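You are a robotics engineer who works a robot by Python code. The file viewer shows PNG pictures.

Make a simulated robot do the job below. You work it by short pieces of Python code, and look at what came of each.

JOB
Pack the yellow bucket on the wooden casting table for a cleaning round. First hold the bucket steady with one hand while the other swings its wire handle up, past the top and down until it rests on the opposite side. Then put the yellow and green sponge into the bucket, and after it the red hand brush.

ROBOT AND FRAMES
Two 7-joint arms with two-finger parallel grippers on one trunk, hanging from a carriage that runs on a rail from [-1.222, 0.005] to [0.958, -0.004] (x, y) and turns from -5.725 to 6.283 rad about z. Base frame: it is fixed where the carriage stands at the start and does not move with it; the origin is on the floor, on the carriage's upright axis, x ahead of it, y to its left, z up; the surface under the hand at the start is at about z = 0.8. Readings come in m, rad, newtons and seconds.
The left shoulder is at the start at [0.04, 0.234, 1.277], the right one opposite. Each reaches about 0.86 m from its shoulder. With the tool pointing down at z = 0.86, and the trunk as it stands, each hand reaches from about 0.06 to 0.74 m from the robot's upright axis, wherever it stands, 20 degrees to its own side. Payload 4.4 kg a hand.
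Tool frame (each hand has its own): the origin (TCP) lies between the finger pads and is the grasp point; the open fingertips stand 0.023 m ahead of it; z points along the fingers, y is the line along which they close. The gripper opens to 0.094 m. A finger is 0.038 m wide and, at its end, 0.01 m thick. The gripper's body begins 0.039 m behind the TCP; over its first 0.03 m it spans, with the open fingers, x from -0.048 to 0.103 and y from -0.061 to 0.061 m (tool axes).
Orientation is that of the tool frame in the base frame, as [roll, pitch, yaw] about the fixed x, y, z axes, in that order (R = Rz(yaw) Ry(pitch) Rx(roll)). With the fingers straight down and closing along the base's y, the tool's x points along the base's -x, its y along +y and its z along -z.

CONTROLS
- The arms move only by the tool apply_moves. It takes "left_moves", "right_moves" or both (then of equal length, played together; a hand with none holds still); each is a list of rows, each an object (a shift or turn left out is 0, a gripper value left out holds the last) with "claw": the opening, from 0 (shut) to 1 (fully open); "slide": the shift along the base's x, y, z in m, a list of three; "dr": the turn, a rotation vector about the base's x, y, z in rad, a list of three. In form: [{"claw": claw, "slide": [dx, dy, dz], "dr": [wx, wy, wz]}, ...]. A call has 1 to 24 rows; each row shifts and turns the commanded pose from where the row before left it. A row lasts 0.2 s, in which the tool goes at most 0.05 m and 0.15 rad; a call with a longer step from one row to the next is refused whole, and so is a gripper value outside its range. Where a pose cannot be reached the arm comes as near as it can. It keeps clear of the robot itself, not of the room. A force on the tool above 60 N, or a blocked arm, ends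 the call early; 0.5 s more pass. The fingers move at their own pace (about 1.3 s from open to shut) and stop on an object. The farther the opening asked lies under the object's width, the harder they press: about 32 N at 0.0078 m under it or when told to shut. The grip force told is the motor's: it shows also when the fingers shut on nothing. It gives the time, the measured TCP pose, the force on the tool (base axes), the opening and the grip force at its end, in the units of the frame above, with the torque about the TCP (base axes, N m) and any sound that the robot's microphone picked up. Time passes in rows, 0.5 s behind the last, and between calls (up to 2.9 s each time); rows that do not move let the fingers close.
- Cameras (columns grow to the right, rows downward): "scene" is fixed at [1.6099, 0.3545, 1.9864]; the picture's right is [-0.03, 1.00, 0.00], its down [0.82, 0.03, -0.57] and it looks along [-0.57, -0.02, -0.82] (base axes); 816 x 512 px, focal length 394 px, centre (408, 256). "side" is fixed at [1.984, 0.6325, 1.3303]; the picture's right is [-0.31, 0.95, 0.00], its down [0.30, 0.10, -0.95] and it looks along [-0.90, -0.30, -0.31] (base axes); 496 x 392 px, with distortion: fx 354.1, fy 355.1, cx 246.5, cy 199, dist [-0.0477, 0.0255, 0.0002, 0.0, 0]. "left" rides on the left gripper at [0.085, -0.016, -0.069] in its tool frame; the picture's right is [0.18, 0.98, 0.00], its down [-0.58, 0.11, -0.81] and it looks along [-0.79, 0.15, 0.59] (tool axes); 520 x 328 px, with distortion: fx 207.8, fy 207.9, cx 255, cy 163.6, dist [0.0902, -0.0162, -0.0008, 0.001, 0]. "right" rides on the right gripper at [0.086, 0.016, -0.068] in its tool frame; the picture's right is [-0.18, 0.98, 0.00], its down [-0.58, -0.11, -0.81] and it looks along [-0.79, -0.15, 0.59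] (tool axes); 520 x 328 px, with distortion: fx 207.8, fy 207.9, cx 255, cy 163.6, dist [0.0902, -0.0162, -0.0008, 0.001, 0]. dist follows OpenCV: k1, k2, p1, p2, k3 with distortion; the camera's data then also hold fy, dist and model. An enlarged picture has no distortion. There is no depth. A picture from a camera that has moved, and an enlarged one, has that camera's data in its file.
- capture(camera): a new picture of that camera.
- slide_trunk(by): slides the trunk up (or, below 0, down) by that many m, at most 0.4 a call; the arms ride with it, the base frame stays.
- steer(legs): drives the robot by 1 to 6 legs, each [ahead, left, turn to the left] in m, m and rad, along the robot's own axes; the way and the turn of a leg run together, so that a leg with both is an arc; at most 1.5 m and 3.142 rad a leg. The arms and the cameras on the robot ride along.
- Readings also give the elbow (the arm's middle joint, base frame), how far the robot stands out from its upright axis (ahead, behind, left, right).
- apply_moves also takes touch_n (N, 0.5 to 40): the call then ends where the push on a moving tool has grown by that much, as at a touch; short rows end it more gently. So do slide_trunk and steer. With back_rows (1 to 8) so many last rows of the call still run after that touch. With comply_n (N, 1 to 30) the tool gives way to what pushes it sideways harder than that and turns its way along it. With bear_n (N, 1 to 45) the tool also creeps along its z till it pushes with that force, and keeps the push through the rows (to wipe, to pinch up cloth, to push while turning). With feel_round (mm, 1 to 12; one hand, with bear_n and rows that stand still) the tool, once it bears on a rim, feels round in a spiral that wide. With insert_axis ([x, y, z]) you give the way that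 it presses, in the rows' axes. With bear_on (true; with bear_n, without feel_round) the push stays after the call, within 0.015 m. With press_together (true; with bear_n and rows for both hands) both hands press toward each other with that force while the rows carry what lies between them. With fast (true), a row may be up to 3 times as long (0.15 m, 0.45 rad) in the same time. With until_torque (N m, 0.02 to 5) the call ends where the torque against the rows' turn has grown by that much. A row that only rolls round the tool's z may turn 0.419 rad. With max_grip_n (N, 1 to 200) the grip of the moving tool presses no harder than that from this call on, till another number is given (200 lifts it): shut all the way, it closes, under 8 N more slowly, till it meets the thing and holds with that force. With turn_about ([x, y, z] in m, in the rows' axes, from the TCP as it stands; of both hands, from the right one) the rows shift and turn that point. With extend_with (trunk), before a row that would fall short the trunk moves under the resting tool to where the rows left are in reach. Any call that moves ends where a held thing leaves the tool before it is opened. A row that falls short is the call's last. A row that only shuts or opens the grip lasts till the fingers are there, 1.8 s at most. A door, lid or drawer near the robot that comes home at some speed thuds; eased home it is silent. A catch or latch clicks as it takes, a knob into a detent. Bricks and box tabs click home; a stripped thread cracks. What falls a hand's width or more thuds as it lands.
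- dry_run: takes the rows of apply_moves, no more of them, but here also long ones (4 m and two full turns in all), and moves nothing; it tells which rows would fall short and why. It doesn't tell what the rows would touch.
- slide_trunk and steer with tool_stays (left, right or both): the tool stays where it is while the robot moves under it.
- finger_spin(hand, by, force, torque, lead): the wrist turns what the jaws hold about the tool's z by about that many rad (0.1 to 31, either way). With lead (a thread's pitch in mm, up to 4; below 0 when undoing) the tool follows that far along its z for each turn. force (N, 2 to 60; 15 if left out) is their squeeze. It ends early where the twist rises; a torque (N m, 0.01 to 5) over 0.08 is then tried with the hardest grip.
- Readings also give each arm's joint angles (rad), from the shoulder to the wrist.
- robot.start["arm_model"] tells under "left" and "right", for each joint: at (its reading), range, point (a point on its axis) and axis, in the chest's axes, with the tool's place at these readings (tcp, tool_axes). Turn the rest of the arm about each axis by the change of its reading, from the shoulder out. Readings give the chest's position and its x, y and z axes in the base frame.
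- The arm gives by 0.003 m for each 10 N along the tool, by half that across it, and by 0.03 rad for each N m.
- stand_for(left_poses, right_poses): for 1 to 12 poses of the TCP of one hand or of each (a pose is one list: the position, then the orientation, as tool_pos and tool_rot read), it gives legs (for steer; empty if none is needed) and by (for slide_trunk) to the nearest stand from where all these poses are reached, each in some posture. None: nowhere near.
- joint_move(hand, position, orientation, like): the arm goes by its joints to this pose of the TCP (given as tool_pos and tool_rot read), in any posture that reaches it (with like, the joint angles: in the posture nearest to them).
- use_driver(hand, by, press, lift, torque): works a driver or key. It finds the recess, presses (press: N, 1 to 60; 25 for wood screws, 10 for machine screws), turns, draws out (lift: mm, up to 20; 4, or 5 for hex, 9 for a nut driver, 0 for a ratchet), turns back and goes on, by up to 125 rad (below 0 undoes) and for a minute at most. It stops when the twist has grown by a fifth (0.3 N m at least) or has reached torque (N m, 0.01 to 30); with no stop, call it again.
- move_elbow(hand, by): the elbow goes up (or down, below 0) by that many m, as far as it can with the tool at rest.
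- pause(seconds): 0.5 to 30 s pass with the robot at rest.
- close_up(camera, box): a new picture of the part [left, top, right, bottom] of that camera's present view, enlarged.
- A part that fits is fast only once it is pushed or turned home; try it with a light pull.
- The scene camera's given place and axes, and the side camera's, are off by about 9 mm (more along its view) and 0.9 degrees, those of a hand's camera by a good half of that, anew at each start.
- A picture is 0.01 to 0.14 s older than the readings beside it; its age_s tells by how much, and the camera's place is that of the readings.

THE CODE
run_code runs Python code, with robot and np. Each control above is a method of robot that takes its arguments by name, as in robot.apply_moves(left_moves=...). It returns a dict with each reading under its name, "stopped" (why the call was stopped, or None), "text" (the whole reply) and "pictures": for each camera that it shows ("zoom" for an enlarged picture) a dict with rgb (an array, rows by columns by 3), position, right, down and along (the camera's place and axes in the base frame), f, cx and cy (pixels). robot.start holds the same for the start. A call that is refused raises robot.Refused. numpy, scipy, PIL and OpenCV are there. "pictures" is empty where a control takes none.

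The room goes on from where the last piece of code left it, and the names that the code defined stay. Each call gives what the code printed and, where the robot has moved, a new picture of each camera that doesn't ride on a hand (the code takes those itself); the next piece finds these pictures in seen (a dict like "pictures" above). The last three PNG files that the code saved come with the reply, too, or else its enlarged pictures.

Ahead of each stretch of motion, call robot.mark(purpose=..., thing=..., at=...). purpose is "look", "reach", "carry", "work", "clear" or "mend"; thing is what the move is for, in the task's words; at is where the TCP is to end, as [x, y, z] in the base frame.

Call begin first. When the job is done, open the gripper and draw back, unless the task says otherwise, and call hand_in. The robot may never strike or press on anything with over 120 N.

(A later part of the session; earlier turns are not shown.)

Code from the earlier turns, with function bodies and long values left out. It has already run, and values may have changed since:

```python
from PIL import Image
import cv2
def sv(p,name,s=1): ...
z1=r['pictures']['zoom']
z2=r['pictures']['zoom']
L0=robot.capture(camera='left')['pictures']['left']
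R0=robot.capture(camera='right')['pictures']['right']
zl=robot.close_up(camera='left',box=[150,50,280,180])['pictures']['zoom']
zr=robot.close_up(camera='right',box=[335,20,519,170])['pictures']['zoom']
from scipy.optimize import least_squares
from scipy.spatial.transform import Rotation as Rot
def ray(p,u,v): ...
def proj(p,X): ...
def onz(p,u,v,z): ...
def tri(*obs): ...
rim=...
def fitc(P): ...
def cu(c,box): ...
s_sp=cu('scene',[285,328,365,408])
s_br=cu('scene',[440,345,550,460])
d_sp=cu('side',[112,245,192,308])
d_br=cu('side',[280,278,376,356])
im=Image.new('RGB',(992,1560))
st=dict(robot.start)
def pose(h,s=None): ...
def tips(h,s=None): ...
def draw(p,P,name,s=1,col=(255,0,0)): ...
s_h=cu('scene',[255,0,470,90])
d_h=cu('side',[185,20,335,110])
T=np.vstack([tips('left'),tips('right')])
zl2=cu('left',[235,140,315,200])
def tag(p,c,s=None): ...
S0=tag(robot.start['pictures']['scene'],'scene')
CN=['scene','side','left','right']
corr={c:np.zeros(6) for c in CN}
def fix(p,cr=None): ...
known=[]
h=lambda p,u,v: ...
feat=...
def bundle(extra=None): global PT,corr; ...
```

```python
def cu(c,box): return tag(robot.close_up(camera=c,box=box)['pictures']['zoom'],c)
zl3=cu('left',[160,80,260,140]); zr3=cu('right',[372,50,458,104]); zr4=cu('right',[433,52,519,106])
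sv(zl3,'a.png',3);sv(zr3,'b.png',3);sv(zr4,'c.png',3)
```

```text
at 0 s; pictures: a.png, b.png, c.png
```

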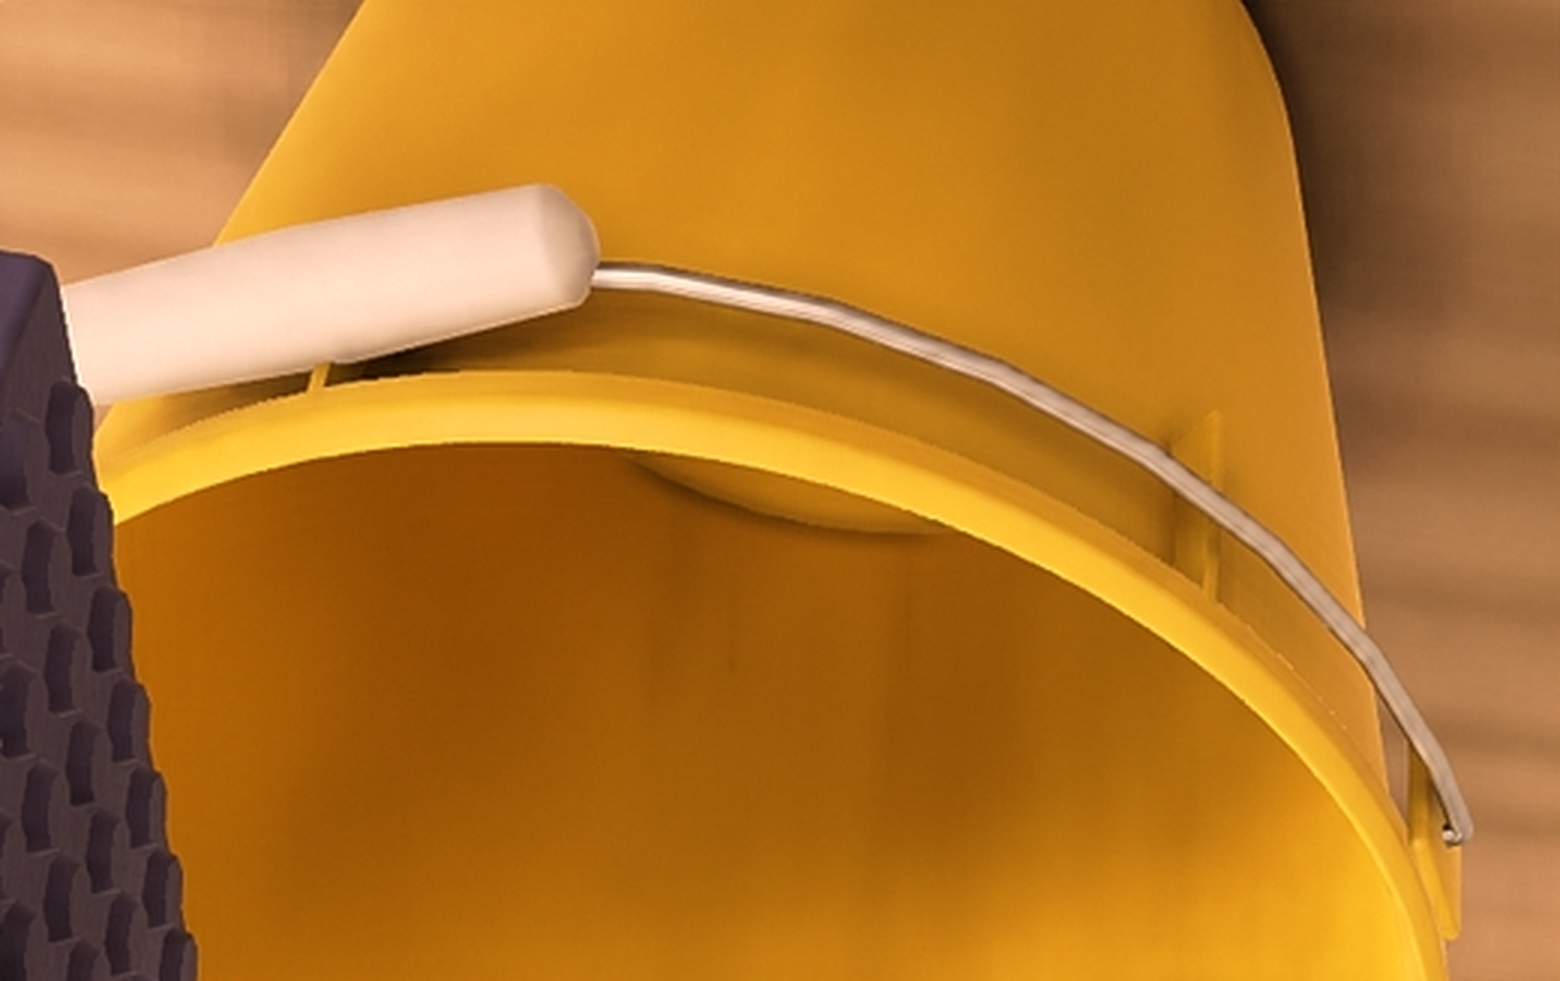

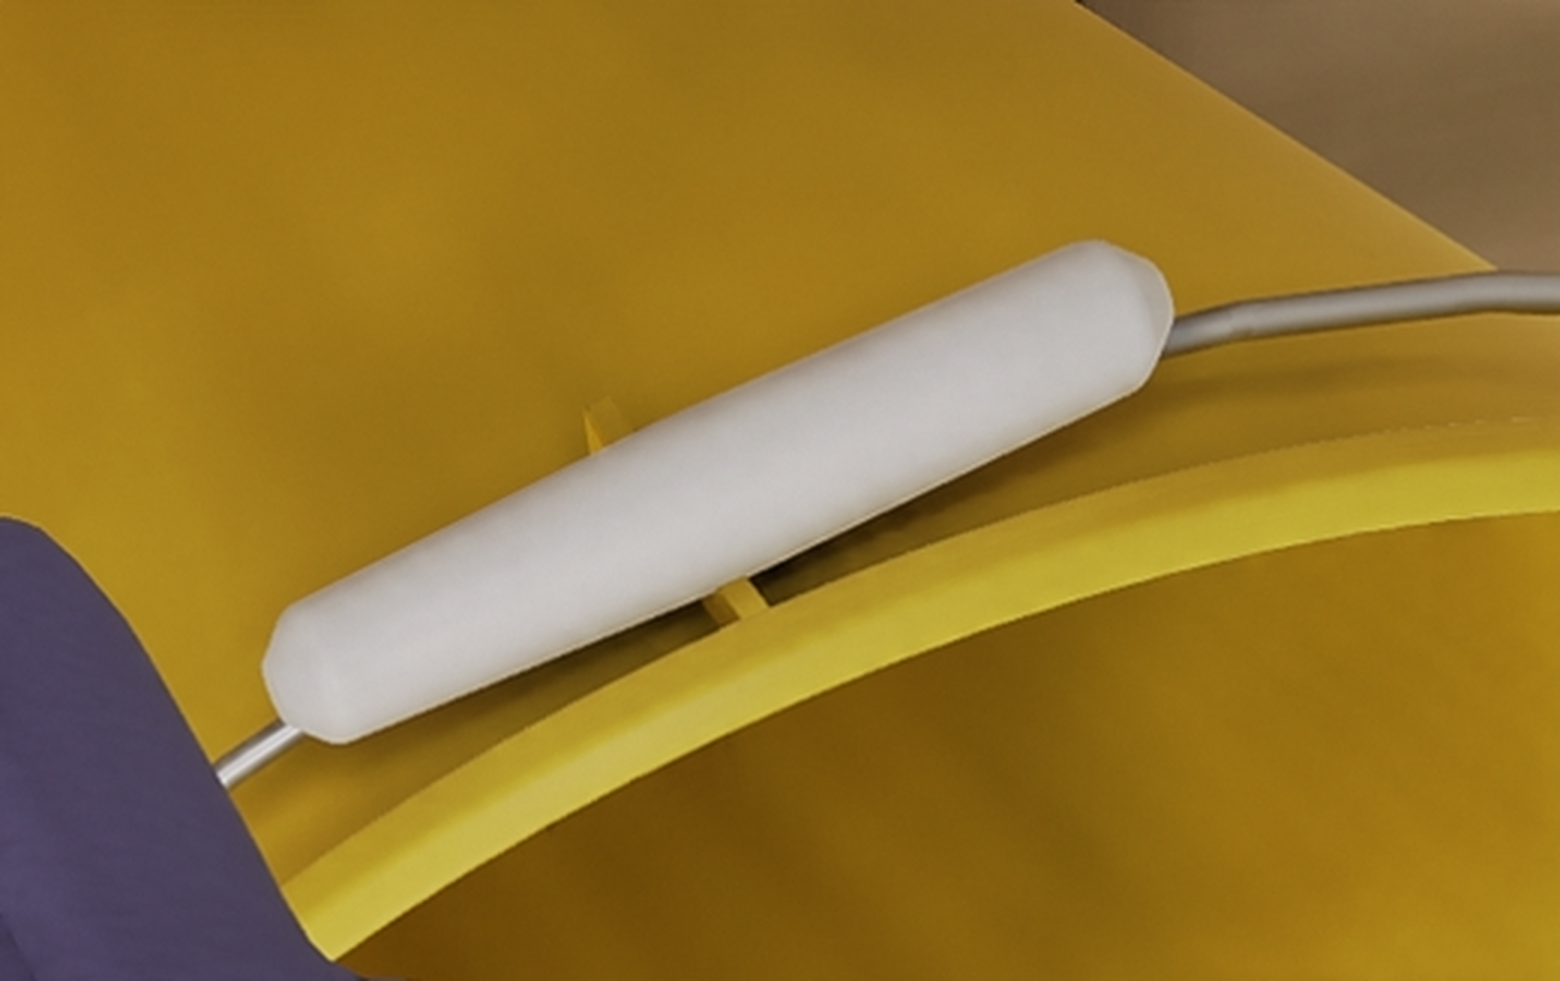

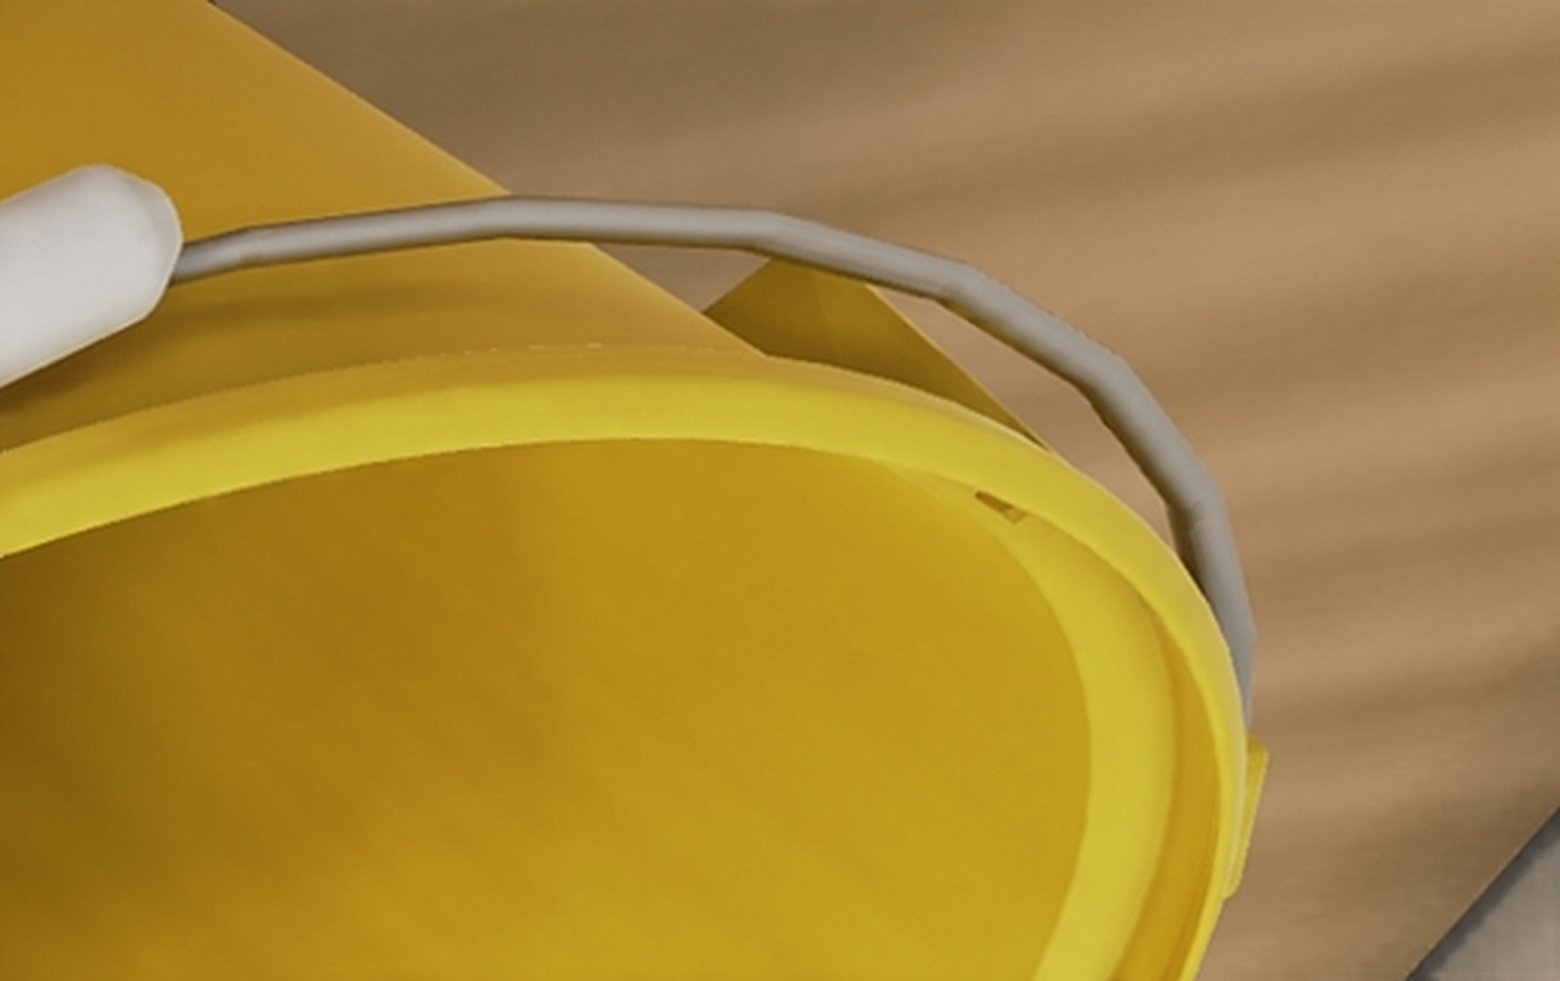

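```python
s_p=cu('scene',[335,180,460,265]); d_p=cu('side',[205,145,265,205]); d_p2=cu('side',[260,145,320,205])
sv(s_p,'a.png',2);sv(d_p,'b.png',2);sv(d_p2,'c.png',2)
```

```text
at 0 s; pictures: a.png, b.png, c.png
```

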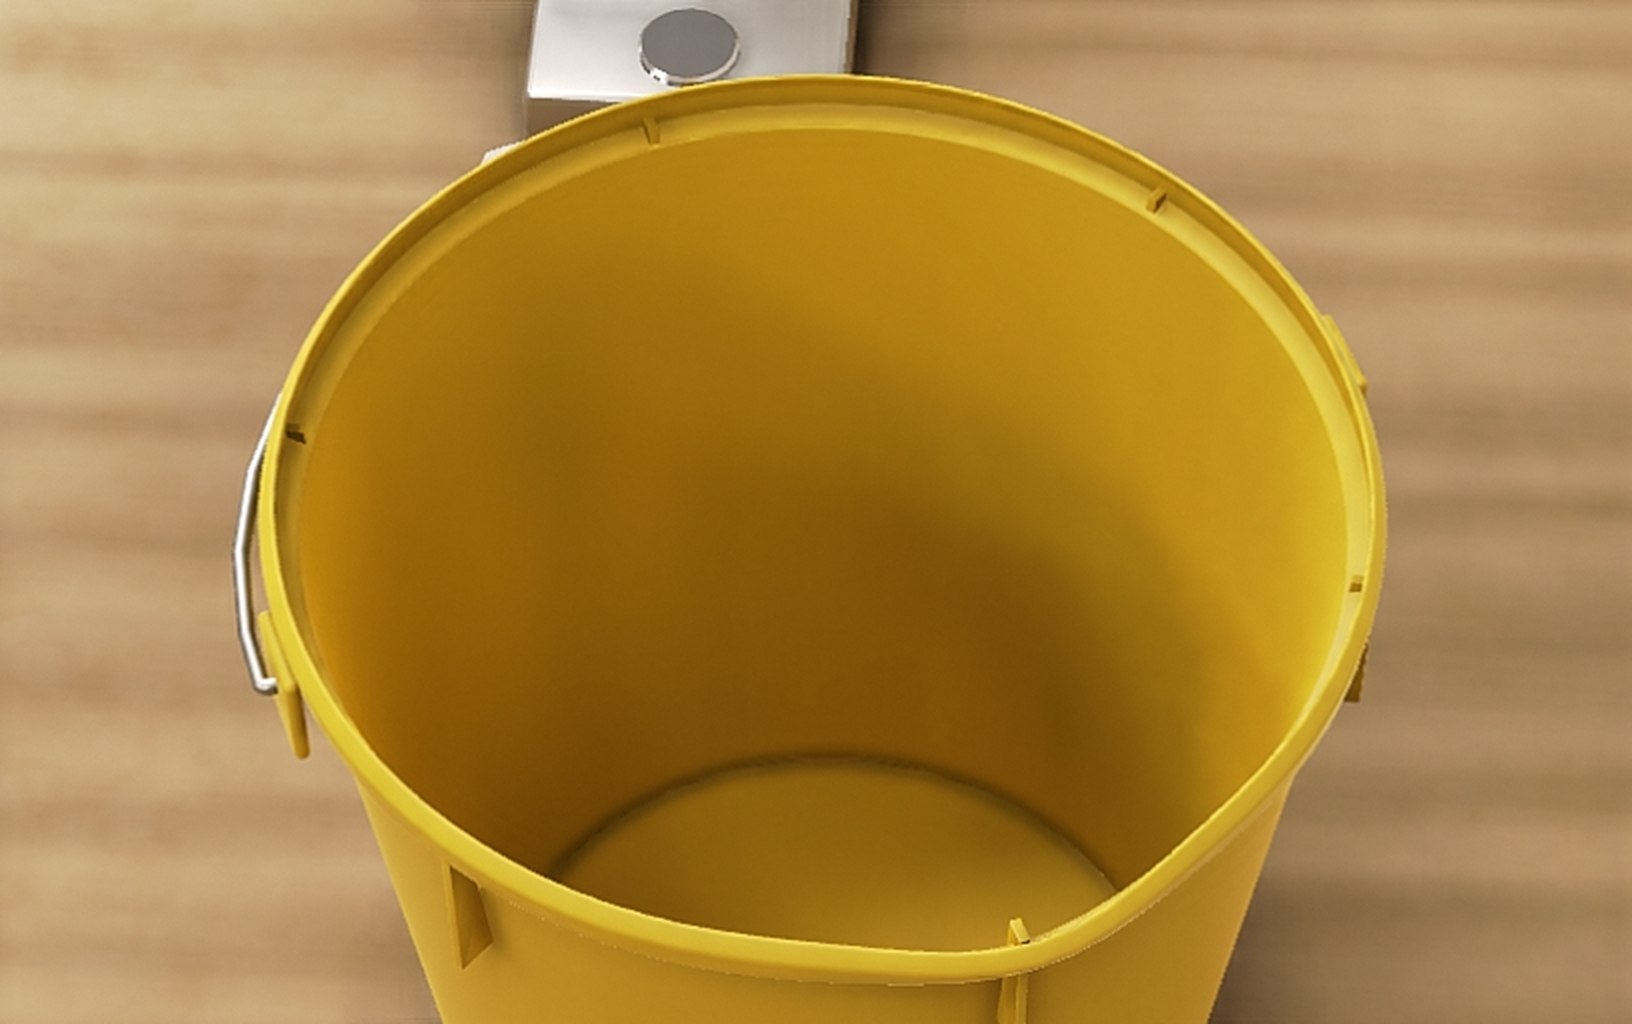

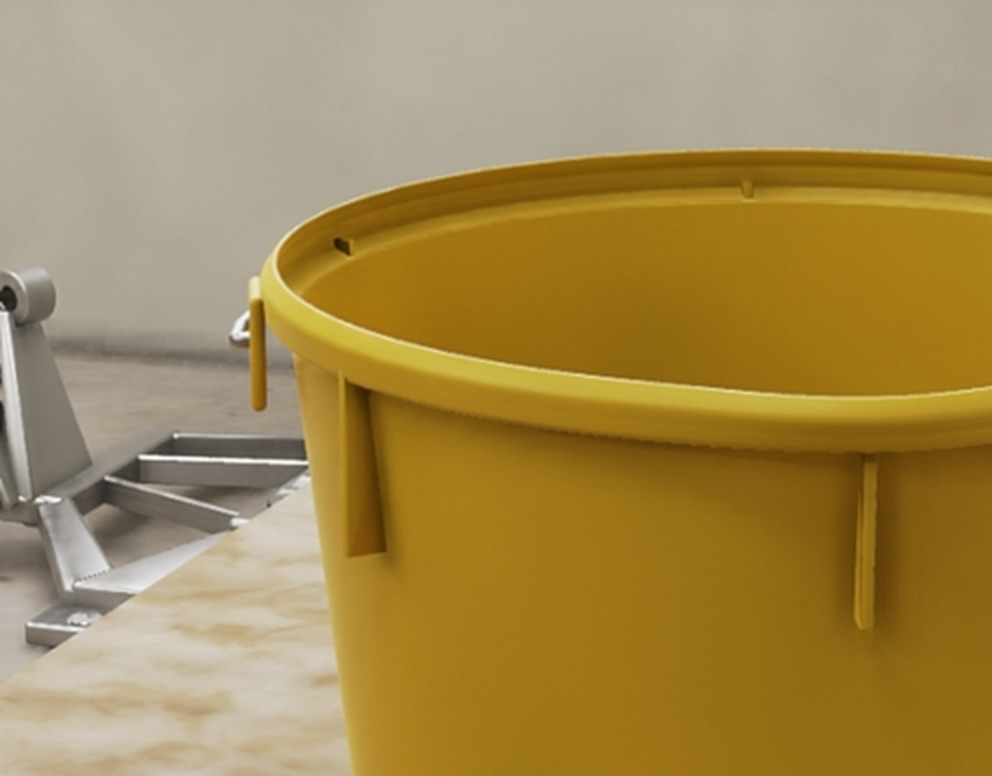

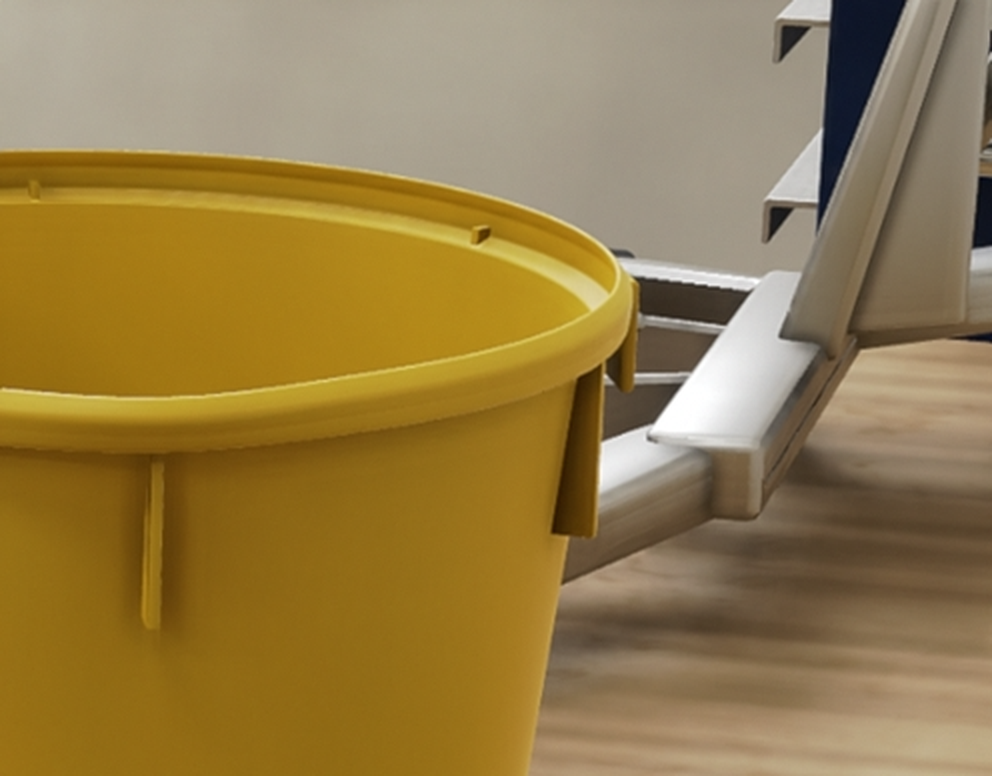

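```python
t=lambda p,u,v:(p,u/3,v/3)
feat['gripL']=[t(zl3,590,240),t(zr3,1158,300),t(zr4,166,228)]
feat['wireL']=[t(zl3,650,277),t(zr3,1235,321),t(zr4,250,247)]
feat['w2']=[t(zl3,832,313),t(zr4,510,216)]
feat['w3']=[t(zl3,1000,374),t(zr4,765,232)]
feat['w4']=[t(zl3,1150,455),t(zr4,955,283)]
feat['ribtop']=[t(zl3,316,388),t(zr3,756,612)]
feat['n3']=[h(s_p,1157,200),h(d_p2,481,235),t(zr4,1003,508)]
feat['n4']=[h(s_p,652,130),h(d_p,747,188)]
feat['n5']=[h(s_p,296,433),h(d_p,343,245)]
feat['pivR']=[h(s_p,260,686),h(d_p,237,338)]
feat['lugLc']=[t(zl3,1453,938),t(zr4,1236,893),h(s_p,1363,384),h(d_p2,633,283)]
feat.pop('pivL')
bundle()
for z in (1.04,1.045,1.05): print('pivL',onz(fix(zl3),1465/3,836/3,z),'gripR',onz(fix(zr3),280/3,683/3,z))
o,d=ray(fix(zr3),690/3,412/3);o,d2=ray(fix(zr3),770/3,568/3);print('grip dia',np.linalg.norm(d-d2)*np.linalg.norm(o-[.744,.248,1.044]))
# rim outer in scene
rp=[(830,74),(640,98),(480,168),(360,265),(285,385),(258,510),(1387,510),(1320,312),(1220,207),(1100,132),(960,87)]
for z in(1.06,1.063,1.066): print(z,fitc(np.array([onz(fix(s_p),u/2,v/2,z) for u,v in rp])))
for u,v in [(360,778),(450,856),(600,931),(750,970),(900,985),(980,981),(1030,968),(1100,940),(1200,868),(1290,778)]:
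    X=onz(fix(s_p),u/2,v/2,1.055); e=X[:2]-[.873,.304]; print('front edge',np.degrees(np.arctan2(e[1],e[0])).round(0),np.linalg.norm(e).round(4))
print('bottom',fitc(np.array([onz(fix(z1),u,v,0.803) for u,v in [(305,417),(330,443),(365,460),(405,465),(445,458),(480,437),(500,415)]])))
print('inner bottom',[np.linalg.norm(onz(fix(s_p),u/2,v/2,0.806)[:2]-[.873,.304]) for u,v in [(560,868),(680,780),(820,755),(960,778),(1100,875)]])
print('inner top',fitc(np.array([onz(fix(s_p),u/2,v/2,1.05) for u,v in [(302,520),(340,380),(450,245),(620,157),(820,128),(1000,155),(1180,245),(1300,380),(1346,520)]])))
r=robot.dry_run(right_moves=[{'slide':[0,0,-0.1]}]);print(r)
```

```text
9.23028879322932 {'scene': array([ 0.0031,  0.0035,  0.0017, -0.0162,  0.0023, -0.0243]), 'side': array([ 0.0012, -0.0001,  0.0013, -0.0038, -0.0032, -0.005 ]), 'left': array([-0.0003, -0.0017,  0.    ,  0.004 , -0.0042,  0.0026]), 'right': array([-0.0009,  0.0003, -0.0031,  0.0021, -0.006 ,  0.0037])}
gripL [0.7245 0.2879 1.04  ] [0.0004, 0.0001, 0.0003]
n1 [0.8898 0.4381 1.0552] [0.0003, 0.0004, 0.0004, 0.0003]
n2 [0.9978 0.3587 1.0547] [0.0002, 0.0002]
n3 [0.7678 0.3846 1.0552] [0.001, 0.0006, 0.0012]
n4 [0.7502 0.2514 1.0547] [0.0001, 0.0001]
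pivR [0.9309 0.1708 1.0461] [0.0001, 0.0001]
rib [0.9999 0.359  1.0075] [0.0002, 0.0002]
sp1 [1.1991 0.111  0.8332] [0.0009, 0.0005, 0.0005]
sp2 [1.2269 0.1615 0.8336] [0.0003, 0.0005, 0.0006]
sp3 [1.3053 0.1184 0.836 ] [0.0006, 0.0006, 0.0003]
sp4 [1.2765 0.0674 0.8339] [0.0002, 0.0002, 0.0003]
sp3b [1.3042 0.1162 0.8019] [0.0007, 0.0007]
br1 [1.1983 0.6498 0.8593] [0.0002, 0.0002, 0.0003]
br2 [1.2067 0.6697 0.8591] [0.0005, 0.0004, 0.0004]
brh [1.4428 0.5515 0.8756] [0.0007, 0.0009, 0.0005]
brj [1.3235 0.6055 0.8678] [0.0004, 0.0006, 0.0009]
tcL [1.5071 0.7877 0.7989] [0.0009, 0.0009]
tcR [ 1.5056 -0.1042  0.8031] [0.0, 0.0]
wireL [0.7282 0.2969 1.0411] [0.0, 0.0002, 0.0002]
w2 [0.7306 0.324  1.04  ] [0.0001, 0.0001]
w3 [0.736  0.3501 1.0422] [0.0002, 0.0002]
w4 [0.7475 0.3746 1.0417] [0.0001, 0.0001]
ribtop [0.7468 0.249  1.0549] [0.0001, 0.0001]
n5 [0.8587 0.1711 1.0551] [0.0002, 0.0002]
lugLc [0.8294 0.4384 1.0597] [0.0004, 0.0006, 0.0001, 0.0006]
pivL [0.824  0.4393 1.04  ] gripR [0.7581 0.2061 1.04  ]
pivL [0.819  0.4384 1.045 ] gripR [0.7541 0.2034 1.045 ]
pivL [0.8141 0.4375 1.05  ] gripR [0.75   0.2007 1.05  ]
grip dia 0.020162826982711934
1.06 (array([0.8717, 0.3047]), np.float64(0.1394), np.float64(0.0004))
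1.063 (array([0.8741, 0.3048]), np.float64(0.1389), np.float64(0.0004))
1.066 (array([0.8765, 0.305 ]), np.float64(0.1385), np.float64(0.0004))
front edge -49.0 0.1377
front edge -36.0 0.1371
front edge -18.0 0.1371
front edge -3.0 0.139
front edge 11.0 0.1435
front edge 18.0 0.1461
front edge 23.0 0.1461
front edge 30.0 0.1455
front edge 43.0 0.1417
front edge 57.0 0.1402
bottom (array([0.8741, 0.3046]), np.float64(0.1029), np.float64(0.0002))
inner bottom [np.float64(0.09959489910183247), np.float64(0.10230677278116083), np.float64(0.10157064479433152), np.float64(0.10146525170364701), np.float64(0.10016347696575885)]
inner top (array([0.8719, 0.304 ]), np.float64(0.1301), np.float64(0.0008))
{'stopped': None, 'text': 'every row is in reach', 'every row is in reach': '', 'pictures': {}}
at 0 s; pictures: scene, side
```

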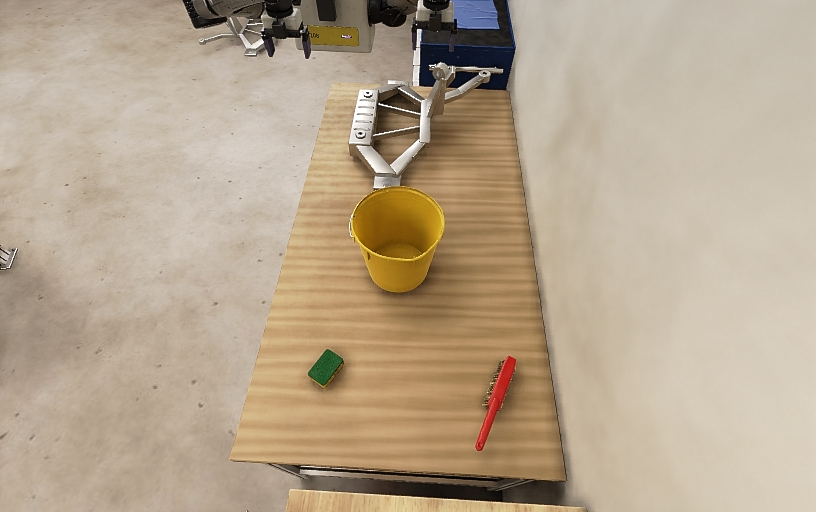

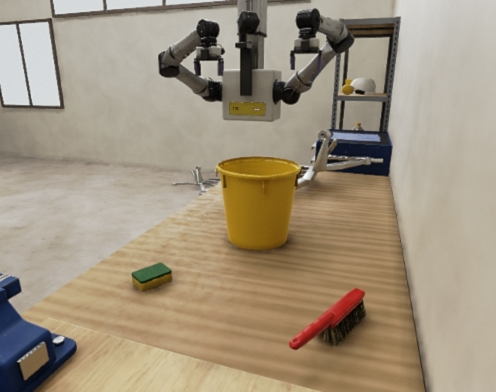

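```python
from scipy.spatial.transform import Slerp
C=np.array([0.874,0.3046,1.046]); HN=np.radians(23.2); Z=np.array([0,0,1.])
def hd(x): return np.array([np.cos(x),np.sin(x),0.])
def Rz(x): return Rot.from_rotvec([0,0,x]).as_matrix()
TH0=np.radians(-2.4); PHI=np.radians(19)
def handle_pose(th,rho=0.142,wc=0.036):
    n=hd(HN);a=hd(HN+np.pi/2)
    u=-n*np.cos(th)+Z*np.sin(th); w=-a
    z=-(np.cos(PHI)*u+np.sin(PHI)*w); x=np.cos(PHI)*w-np.sin(PHI)*u
    uc=(0.142-wc*np.sin(PHI))/np.cos(PHI)
    tip=C+uc*u+wc*w-z*(rho-0.142)
    return tip-0.023*z,np.c_[x,np.cross(z,x),z]
def rim_pose(psi,up=0.,r0=0.133,z0=1.056):
    e=hd(HN+np.radians(psi));tl=np.radians(6)
    z=-(Z*np.cos(tl)+e*np.sin(tl)); x=hd(HN+np.radians(psi)+(-1 if psi<90 else 1)*np.pi/2)
    p=np.r_[C[:2],z0]+r0*e-z*up
    return p,np.c_[x,np.cross(z,x),z]
AM=robot.start['arm_model']
def fk(hand,q):
    m=AM[hand];R=np.eye(3);tt=np.zeros(3);P=[];A=[]
    for i in range(7):
        p=np.array(m['point'][i]);ax=np.array(m['axis'][i]);ax=ax/np.linalg.norm(ax)
        P.append(R@p+tt);A.append(R@ax)
        Ri=cv2.Rodrigues(ax*(q[i]-m['at'][i]))[0]
        tt=tt+R@(p-Ri@p);R=R@Ri
    return R@np.array(m['tcp'])+tt,R@np.array(m['tool_axes']).T,np.array(P),np.array(A)
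def ik(hand,q,p,R,it=4,kn=0.03):
    rg=np.array(AM[hand]['range']);mid=rg.mean(1);hw=(rg[:,1]-rg[:,0])/2
    for _ in range(it):
        pp,RR,P,A=fk(hand,q)
        e=np.r_[p-pp,0.3*cv2.Rodrigues(R@RR.T)[0].ravel()]
        J=np.r_[np.cross(A,pp-P).T,0.3*A.T]
        Ji=J.T@np.linalg.inv(J@J.T+1e-5*np.eye(6))
        g=-((q-mid)/hw)**5
        q=np.clip(q+np.clip(Ji@e,-.3,.3)+(np.eye(7)-Ji@J)@g*kn*3,rg[:,0],rg[:,1])
    pp,RR,P,A=fk(hand,q)
    return q,np.linalg.norm(p-pp)+.3*np.linalg.norm(cv2.Rodrigues(R@RR.T)[0]),P,np.min(np.minimum(q-rg[:,0],rg[:,1]-q))
def lin(A,B,n):
    s=Slerp([0,1],Rot.from_matrix([A[1],B[1]]))
    return [(A[0]+(B[0]-A[0])*k/n,s(k/n).as_matrix()) for k in range(1,n+1)]
def tochest(P,S): return Rz(-S[1])@(P[0]-[S[0],0,1.2771+S[2]]),Rz(-S[1])@P[1]
def transit():
    A=rim_pose(40,0.05);B=rim_pose(140,0.05);M=lin(A,B,2)[0];M=(C+0.21*hd(HN+np.pi/2)+0.12*Z,M[1]);return [A,M,B]
paths={'right':[handle_pose(TH0,0.2)]+[handle_pose(x) for x in np.linspace(TH0,np.pi-TH0,19)],
       'left':[rim_pose(40,0.08),rim_pose(40)]+transit()+[rim_pose(140)]}
def sim(hand,S,path,q=None,v=False,n0=12,n=2):
    q=np.array(AM[hand]['at']) if q is None else np.array(q);cur=fk(hand,q)[:2];me=0;mm=9
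    for i,P in enumerate(path):
        Pc=tochest(P,S)
        for p,R in lin(cur,Pc,n0 if i==0 else n): q,e,J,m=ik(hand,q,p,R,3)
        me=max(me,e);mm=min(mm,m);cur=Pc
        if v: print(i,q.round(2),round(e,4),(Rz(S[1])@J[3]+[S[0],0,1.2771+S[2]]).round(2))
    return round(me,3),round(mm,2)
out=[]
for x in(0.55,0.65,0.75,0.85):
  for hh in(30,45,60,75):
    for dz in(0,0.12,0.24):
        S=(x,np.radians(hh),dz);a_=sim('right',S,paths['right'],n=1);b_=sim('left',S,paths['left'],n=3)
        print(x,hh,dz,*a_,*b_)
```

```text
0.55 30 0 0.425 0.0 0.073 0.0
0.55 30 0.12 0.541 0.0 0.215 0.0
0.55 30 0.24 0.479 0.0 0.39 0.0
0.55 45 0 0.381 0.0 0.302 0.0
0.55 45 0.12 1.657 0.0 0.406 0.0
0.55 45 0.24 1.491 0.0 0.533 0.0
0.55 60 0 0.312 0.0 0.502 0.0
0.55 60 0.12 0.294 0.0 0.58 0.0
0.55 60 0.24 0.799 0.0 0.659 0.0
0.55 75 0 0.23 0.0 0.674 0.0
0.55 75 0.12 0.242 0.0 0.714 0.0
0.55 75 0.24 0.345 0.0 0.78 0.0
0.65 30 0 0.593 0.0 0.179 0.0
0.65 30 0.12 0.498 0.0 0.125 0.0
0.65 30 0.24 0.422 0.0 0.344 0.0
0.65 45 0 0.498 0.0 0.133 0.0
0.65 45 0.12 0.465 0.0 0.253 0.0
0.65 45 0.24 1.108 0.0 0.4 0.0
0.65 60 0 0.407 0.0 0.343 0.0
0.65 60 0.12 0.397 0.0 0.436 0.0
0.65 60 0.24 0.299 0.0 0.539 0.0
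0.65 75 0 0.315 0.0 0.525 0.0
0.65 75 0.12 0.313 0.0 0.592 0.0
0.65 75 0.24 0.308 0.0 0.672 0.0
0.75 30 0 0.704 0.0 0.34 0.0
0.75 30 0.12 0.692 0.0 0.223 0.0
0.75 30 0.24 0.42 0.0 0.446 0.0
0.75 45 0 0.613 0.0 0.198 0.0
0.75 45 0.12 0.621 0.0 0.142 0.0
0.75 45 0.24 0.402 0.0 0.378 0.0
0.75 60 0 0.519 0.0 0.182 0.0
0.75 60 0.12 0.531 0.0 0.292 0.0
0.75 60 0.24 0.356 0.0 0.437 0.0
0.75 75 0 0.423 0.0 0.37 0.0
0.75 75 0.12 0.433 0.0 0.466 0.0
0.75 75 0.24 0.407 0.0 0.566 0.0
0.85 30 0 0.647 0.0 0.35 0.0
0.85 30 0.12 0.856 0.0 0.181 0.0
0.85 30 0.24 0.585 0.0 0.46 0.0
0.85 45 0 0.671 0.0 0.29 0.0
0.85 45 0.12 0.769 0.0 0.19 0.0
0.85 45 0.24 0.517 0.0 0.419 0.0
0.85 60 0 0.645 0.0 0.161 0.0
0.85 60 0.12 0.667 0.0 0.164 0.0
0.85 60 0.24 0.422 0.0 0.376 0.0
0.85 75 0 0.55 0.0 0.211 0.0
0.85 75 0.12 0.558 0.0 0.33 0.0
0.85 75 0.24 0.396 0.0 0.466 0.0
at 0 s; pictures: none, as the robot has not moved
```

```python
for hnd in('left','right'):
    p,R,P,A=fk(hnd,np.zeros(7));print(hnd,p,R.round(2),P.round(3),A.round(2),sep='\n')
S=(0.7,np.radians(55),0.12)
sim('right',S,paths['right'],v=True,n=2);sim('left',S,paths['left'],v=True,n=4)
```

```text
left
[ 0.0399  0.2345 -0.862 ]
[[-1. -0. -0.]
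 [-0.  1. -0.]
 [ 0. -0. -1.]]
[[ 0.04   0.161  0.   ]
 [ 0.04   0.234  0.   ]
 [ 0.04   0.234 -0.112]
 [ 0.071  0.234 -0.374]
 [ 0.04   0.234 -0.479]
 [ 0.04   0.234 -0.7  ]
 [ 0.04   0.235 -0.755]]
[[ 0. -1.  0.]
 [ 1.  0. -0.]
 [ 0. -0.  1.]
 [-0. -1.  0.]
 [ 0. -0.  1.]
 [-0. -1. -0.]
 [ 0.  0.  1.]]
right
[ 0.04   -0.2345 -0.862 ]
[[-1.  0.  0.]
 [ 0.  1. -0.]
 [-0. -0. -1.]]
[[ 0.04  -0.161  0.   ]
 [ 0.04  -0.234  0.   ]
 [ 0.04  -0.234 -0.112]
 [ 0.071 -0.234 -0.375]
 [ 0.04  -0.234 -0.479]
 [ 0.04  -0.234 -0.7  ]
 [ 0.04  -0.234 -0.755]]
[[ 0. -1.  0.]
 [-1.  0.  0.]
 [-0. -0. -1.]
 [ 0. -1.  0.]
 [ 0. -0. -1.]
 [-0. -1.  0.]
 [ 0. -0. -1.]]
0 [ 0.94 -0.4  -2.57  1.62 -1.73  2.01 -1.11] 0.4914 [0.93 0.2  1.18]
1 [ 1.09 -0.4  -2.57  1.72 -1.94  2.01 -1.3 ] 0.3972 [0.95 0.23 1.22]
2 [ 1.25 -0.4  -2.57  1.93 -1.92  2.01 -1.26] 0.3488 [0.96 0.25 1.27]
3 [ 1.42 -0.4  -2.42  2.07 -1.95  2.01 -1.3 ] 0.265 [0.97 0.26 1.32]
4 [ 1.56 -0.4  -2.26  2.18 -2.02  2.01 -1.38] 0.1641 [0.97 0.27 1.37]
5 [ 1.64 -0.4  -2.13  2.28 -2.06  2.01 -1.45] 0.0676 [0.97 0.27 1.4 ]
6 [ 1.73 -0.36 -2.04  2.37 -2.08  1.85 -1.5 ] 0.0 [0.98 0.27 1.44]
7 [ 1.79 -0.19 -1.98  2.43 -2.09  1.65 -1.57] 0.0 [1.04 0.25 1.47]
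8 [ 1.81  0.01 -1.95  2.45 -2.09  1.46 -1.69] 0.0 [1.11 0.21 1.48]
9 [ 1.8   0.21 -1.92  2.44 -2.04  1.27 -1.86] 0.0 [1.17 0.17 1.47]
10 [ 1.76  0.38 -1.89  2.38 -1.93  1.1  -2.06] 0.0 [1.21 0.12 1.46]
11 [ 1.71  0.52 -1.86  2.3  -1.75  0.97 -2.31] 0.0 [1.24 0.08 1.43]
12 [ 1.62  0.62 -1.81  2.19 -1.53  0.91 -2.58] 0.0 [1.26 0.05 1.41]
13 [ 1.49  0.68 -1.72  2.06 -1.31  0.93 -2.83] 0.0 [1.27 0.03 1.37]
14 [ 1.31  0.7  -1.57  1.92 -1.14  1.03 -3.  ] 0.0072 [1.26 0.02 1.32]
15 [ 1.08  0.68 -1.34  1.76 -1.06  1.21 -3.  ] 0.0395 [1.25 0.   1.26]
16 [ 0.86  0.59 -1.08  1.6  -1.05  1.41 -3.  ] 0.0533 [1.21 0.   1.2 ]
17 [ 0.69  0.47 -0.84  1.43 -1.08  1.62 -3.  ] 0.0584 [1.17 0.01 1.14]
18 [ 0.59  0.33 -0.65  1.24 -1.11  1.8  -3.  ] 0.0618 [1.13 0.02 1.11]
19 [ 0.55  0.22 -0.51  1.04 -1.14  1.95 -3.  ] 0.0676 [1.09 0.04 1.1 ]
0 [-1.15  2.57  0.89  1.79  1.9  -0.94  2.97] 0.2348 [0.56 0.52 1.51]
1 [-1.15  2.57  0.79  1.79  1.77 -0.79  3.  ] 0.3027 [0.56 0.52 1.51]
2 [-1.15  2.57  0.85  1.79  1.85 -0.88  3.  ] 0.2626 [0.56 0.52 1.51]
3 [-1.11  2.48  0.74  2.01  1.75 -0.93  2.15] 0.0 [0.52 0.52 1.51]
4 [-1.15  2.57  0.63  2.46  1.04 -0.8   2.3 ] 0.0511 [0.55 0.53 1.51]
5 [-1.15  2.57  0.58  2.4   0.88 -0.77  2.41] 0.1449 [0.55 0.53 1.5 ]
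at 0 s; pictures: none, as the robot has not moved
```

```python
RG=np.array(AM['left']['range'])
def rm(ax,a):
    a=np.atleast_1d(a);c,s=np.cos(a),np.sin(a);o,l=np.zeros_like(a),np.ones_like(a)
    M={'x':[[l,o,o],[o,c,-s],[o,s,c]],'y':[[c,o,s],[o,l,o],[-s,o,c]],'z':[[c,-s,o],[s,c,o],[o,o,l]]}[ax]
    return np.moveaxis(np.array(M),-1,0)
NS=72;SW=np.arange(NS)*2*np.pi/NS
wrap=lambda a:(a+np.pi)%(2*np.pi)-np.pi
def aik(hand,p,R):
    # returns q[2,NS,7], margin[2,NS], elbow[NS,3] (chest)
    Mi=np.diag([1,-1.,1]) if hand=='right' else np.eye(3)
    p=Mi@p;R=Mi@R@Mi
    sh=np.array([.04,.2344,0]);W=p-0.162*R[:,2]-sh;d=np.linalg.norm(W)
    l1=np.hypot(.031,.3745);l2=np.hypot(.031,.3255);off=np.arctan2(.031,.3745)+np.arctan2(.031,.3255)
    c=(d*d-l1*l1-l2*l2)/(2*l1*l2)
    if c>1: return np.zeros((2,NS,7)),np.full((2,NS),-1-(d-.7)),np.zeros((NS,3))
    q4=np.arccos(max(c,-1))+off
    E0=np.array([.031,0,-.3745]);R4=rm('y',-q4)[0];W0=E0+R4@np.array([-.031,0,-.3255]);w0=W0/np.linalg.norm(W0);w=W/d
    F0=np.c_[w0,[0,1,0],np.cross(w0,[0,1,0])]
    y=np.array([-.5,0,.87]);y=np.cross(y,w);y/=np.linalg.norm(y);F=np.c_[w,y,np.cross(w,y)]
    Rs=F@rm('x',SW)@F0.T
    q2=np.arcsin(np.clip(-Rs[:,1,2],-1,1));q1=-np.arctan2(Rs[:,0,2],Rs[:,2,2]);q3=np.arctan2(Rs[:,1,0],Rs[:,1,1])
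    Qa=np.c_[q1,q2,q3];Qb=np.c_[wrap(q1+np.pi),np.pi-q2,wrap(q3+np.pi)]
    mg=lambda Q,s:np.minimum(Q-RG[s,0],RG[s,1]-Q).min(-1)
    Qs=np.where((mg(Qa,slice(0,3))>mg(Qb,slice(0,3)))[:,None],Qa,Qb)
    Rw=np.swapaxes(Rs@R4,1,2)@R@np.diag([-1,1,-1.])
    b=np.arccos(np.clip(Rw[:,2,2],-1,1));a=np.arctan2(Rw[:,1,2],Rw[:,0,2]);g=np.arctan2(Rw[:,2,1],-Rw[:,2,0])
    Q=np.array([np.c_[Qs,np.full(NS,q4),a,-b,g],np.c_[Qs,np.full(NS,q4),wrap(a+np.pi),b,wrap(g+np.pi)]])
    m=np.minimum(mg(Q,slice(0,7)),(0.70-d)*8)
    return Q,m,(Rs@E0+sh)@Mi
def best(hand,S,path,step=3):
    v=None
    for P in path:
        m=aik(hand,*tochest(P,S))[1]
        v=m if v is None else np.minimum(m,np.max([np.roll(v,k,1) for k in range(-step,step+1)],0))
    return v.max(1)
Q,m,E=aik('right',*fk('right',AM['right']['at'])[:2]);print(np.abs(Q-AM['right']['at']).max(-1).min())
def handle_pose(th,rho=0.142,wc=0.036,side=-1,flip=1,phi=None):
    phi=PHI if phi is None else phi
    n=hd(HN);a=hd(HN+np.pi/2)
    u=-n*np.cos(th)+Z*np.sin(th); w=side*a
    z=-(np.cos(phi)*u+np.sin(phi)*w); x=flip*(np.cos(phi)*w-np.sin(phi)*u)
    uc=(0.142-wc*np.sin(phi))/np.cos(phi)
    tip=C+uc*u+wc*w-z*(rho-0.142)
    return tip-0.023*z,np.c_[x,np.cross(z,x),z]
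import time;t0=time.time()
for hand in('right','left'):
  for side in(-1,1):
    for flip in(1,-1):
      path=[handle_pose(TH0,.18,side=side,flip=flip)]+[handle_pose(x,side=side,flip=flip) for x in np.linspace(TH0,np.pi-TH0,9)]+[handle_pose(np.pi-TH0,.17,side=side,flip=flip)]
      out=[]
      for x in(.55,.65,.75,.85,.95):
        for hh in range(30,181,15):
          for dz in(-.05,0.08,0.2,0.32):
            S=(x,np.radians(hh),dz)
            if min(aik(hand,*tochest(path[k],S))[1].max() for k in(0,-1))<-.3: continue
            b=best(hand,S,path,6);out.append((round(b.max(),2),int(b.argmax()),x,hh,dz))
      out.sort(reverse=True);print(hand,side,flip,[tuple(map(float,o)) for o in out[:6]])
print(time.time()-t0)
```

```text
0.003596420177214066
right -1 1 [(0.02, 0.0, 0.75, 90.0, 0.32), (-0.01, 0.0, 0.85, 45.0, 0.2), (-0.03, 0.0, 0.75, 105.0, 0.32), (-0.07, 0.0, 0.85, 60.0, 0.2), (-0.09, 0.0, 0.75, 150.0, 0.32), (-0.1, 0.0, 0.75, 120.0, 0.32)]
right -1 -1 [(0.02, 0.0, 0.75, 90.0, 0.32), (-0.01, 1.0, 0.85, 45.0, 0.2), (-0.03, 0.0, 0.75, 105.0, 0.32), (-0.07, 0.0, 0.85, 60.0, 0.2), (-0.09, 0.0, 0.75, 150.0, 0.32), (-0.1, 0.0, 0.75, 120.0, 0.32)]
right 1 1 [(0.04, 0.0, 0.75, 120.0, -0.05), (0.03, 1.0, 0.85, 165.0, 0.32), (0.03, 1.0, 0.65, 105.0, -0.05), (-0.0, 0.0, 0.95, 180.0, 0.32), (-0.02, 0.0, 0.85, 135.0, -0.05), (-0.02, 0.0, 0.65, 105.0, 0.08)]
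right 1 -1 [(0.04, 0.0, 0.75, 120.0, -0.05), (0.03, 1.0, 0.65, 105.0, -0.05), (0.02, 0.0, 0.85, 165.0, 0.32), (-0.0, 0.0, 0.95, 180.0, 0.32), (-0.02, 0.0, 0.85, 135.0, -0.05), (-0.02, 0.0, 0.65, 105.0, 0.08)]
left -1 1 [(-0.11, 0.0, 0.95, 30.0, 0.32), (-0.34, 0.0, 0.85, 45.0, 0.2), (-0.38, 0.0, 0.85, 30.0, 0.2), (-0.4, 0.0, 0.95, 60.0, 0.2), (-0.41, 0.0, 0.95, 45.0, 0.2), (-0.43, 0.0, 0.75, 30.0, 0.08)]
left -1 -1 [(-0.11, 0.0, 0.95, 30.0, 0.32), (-0.34, 0.0, 0.85, 45.0, 0.2), (-0.38, 0.0, 0.85, 30.0, 0.2), (-0.4, 0.0, 0.95, 60.0, 0.2), (-0.41, 0.0, 0.95, 45.0, 0.2), (-0.43, 0.0, 0.75, 30.0, 0.08)]
left 1 1 [(-0.11, 0.0, 0.95, 30.0, 0.32), (-0.16, 0.0, 0.95, 45.0, 0.2), (-0.19, 0.0, 0.95, 30.0, -0.05), (-0.22, 0.0, 0.95, 60.0, -0.05), (-0.22, 0.0, 0.95, 30.0, 0.2), (-0.23, 0.0, 0.95, 45.0, -0.05)]
left 1 -1 [(-0.11, 0.0, 0.95, 30.0, 0.32), (-0.16, 0.0, 0.95, 45.0, 0.2), (-0.19, 0.0, 0.95, 30.0, -0.05), (-0.22, 0.0, 0.95, 60.0, -0.05), (-0.22, 0.0, 0.95, 30.0, 0.2), (-0.23, 0.0, 0.95, 45.0, -0.05)]
2.922980546951294
at 0 s; pictures: none, as the robot has not moved
```

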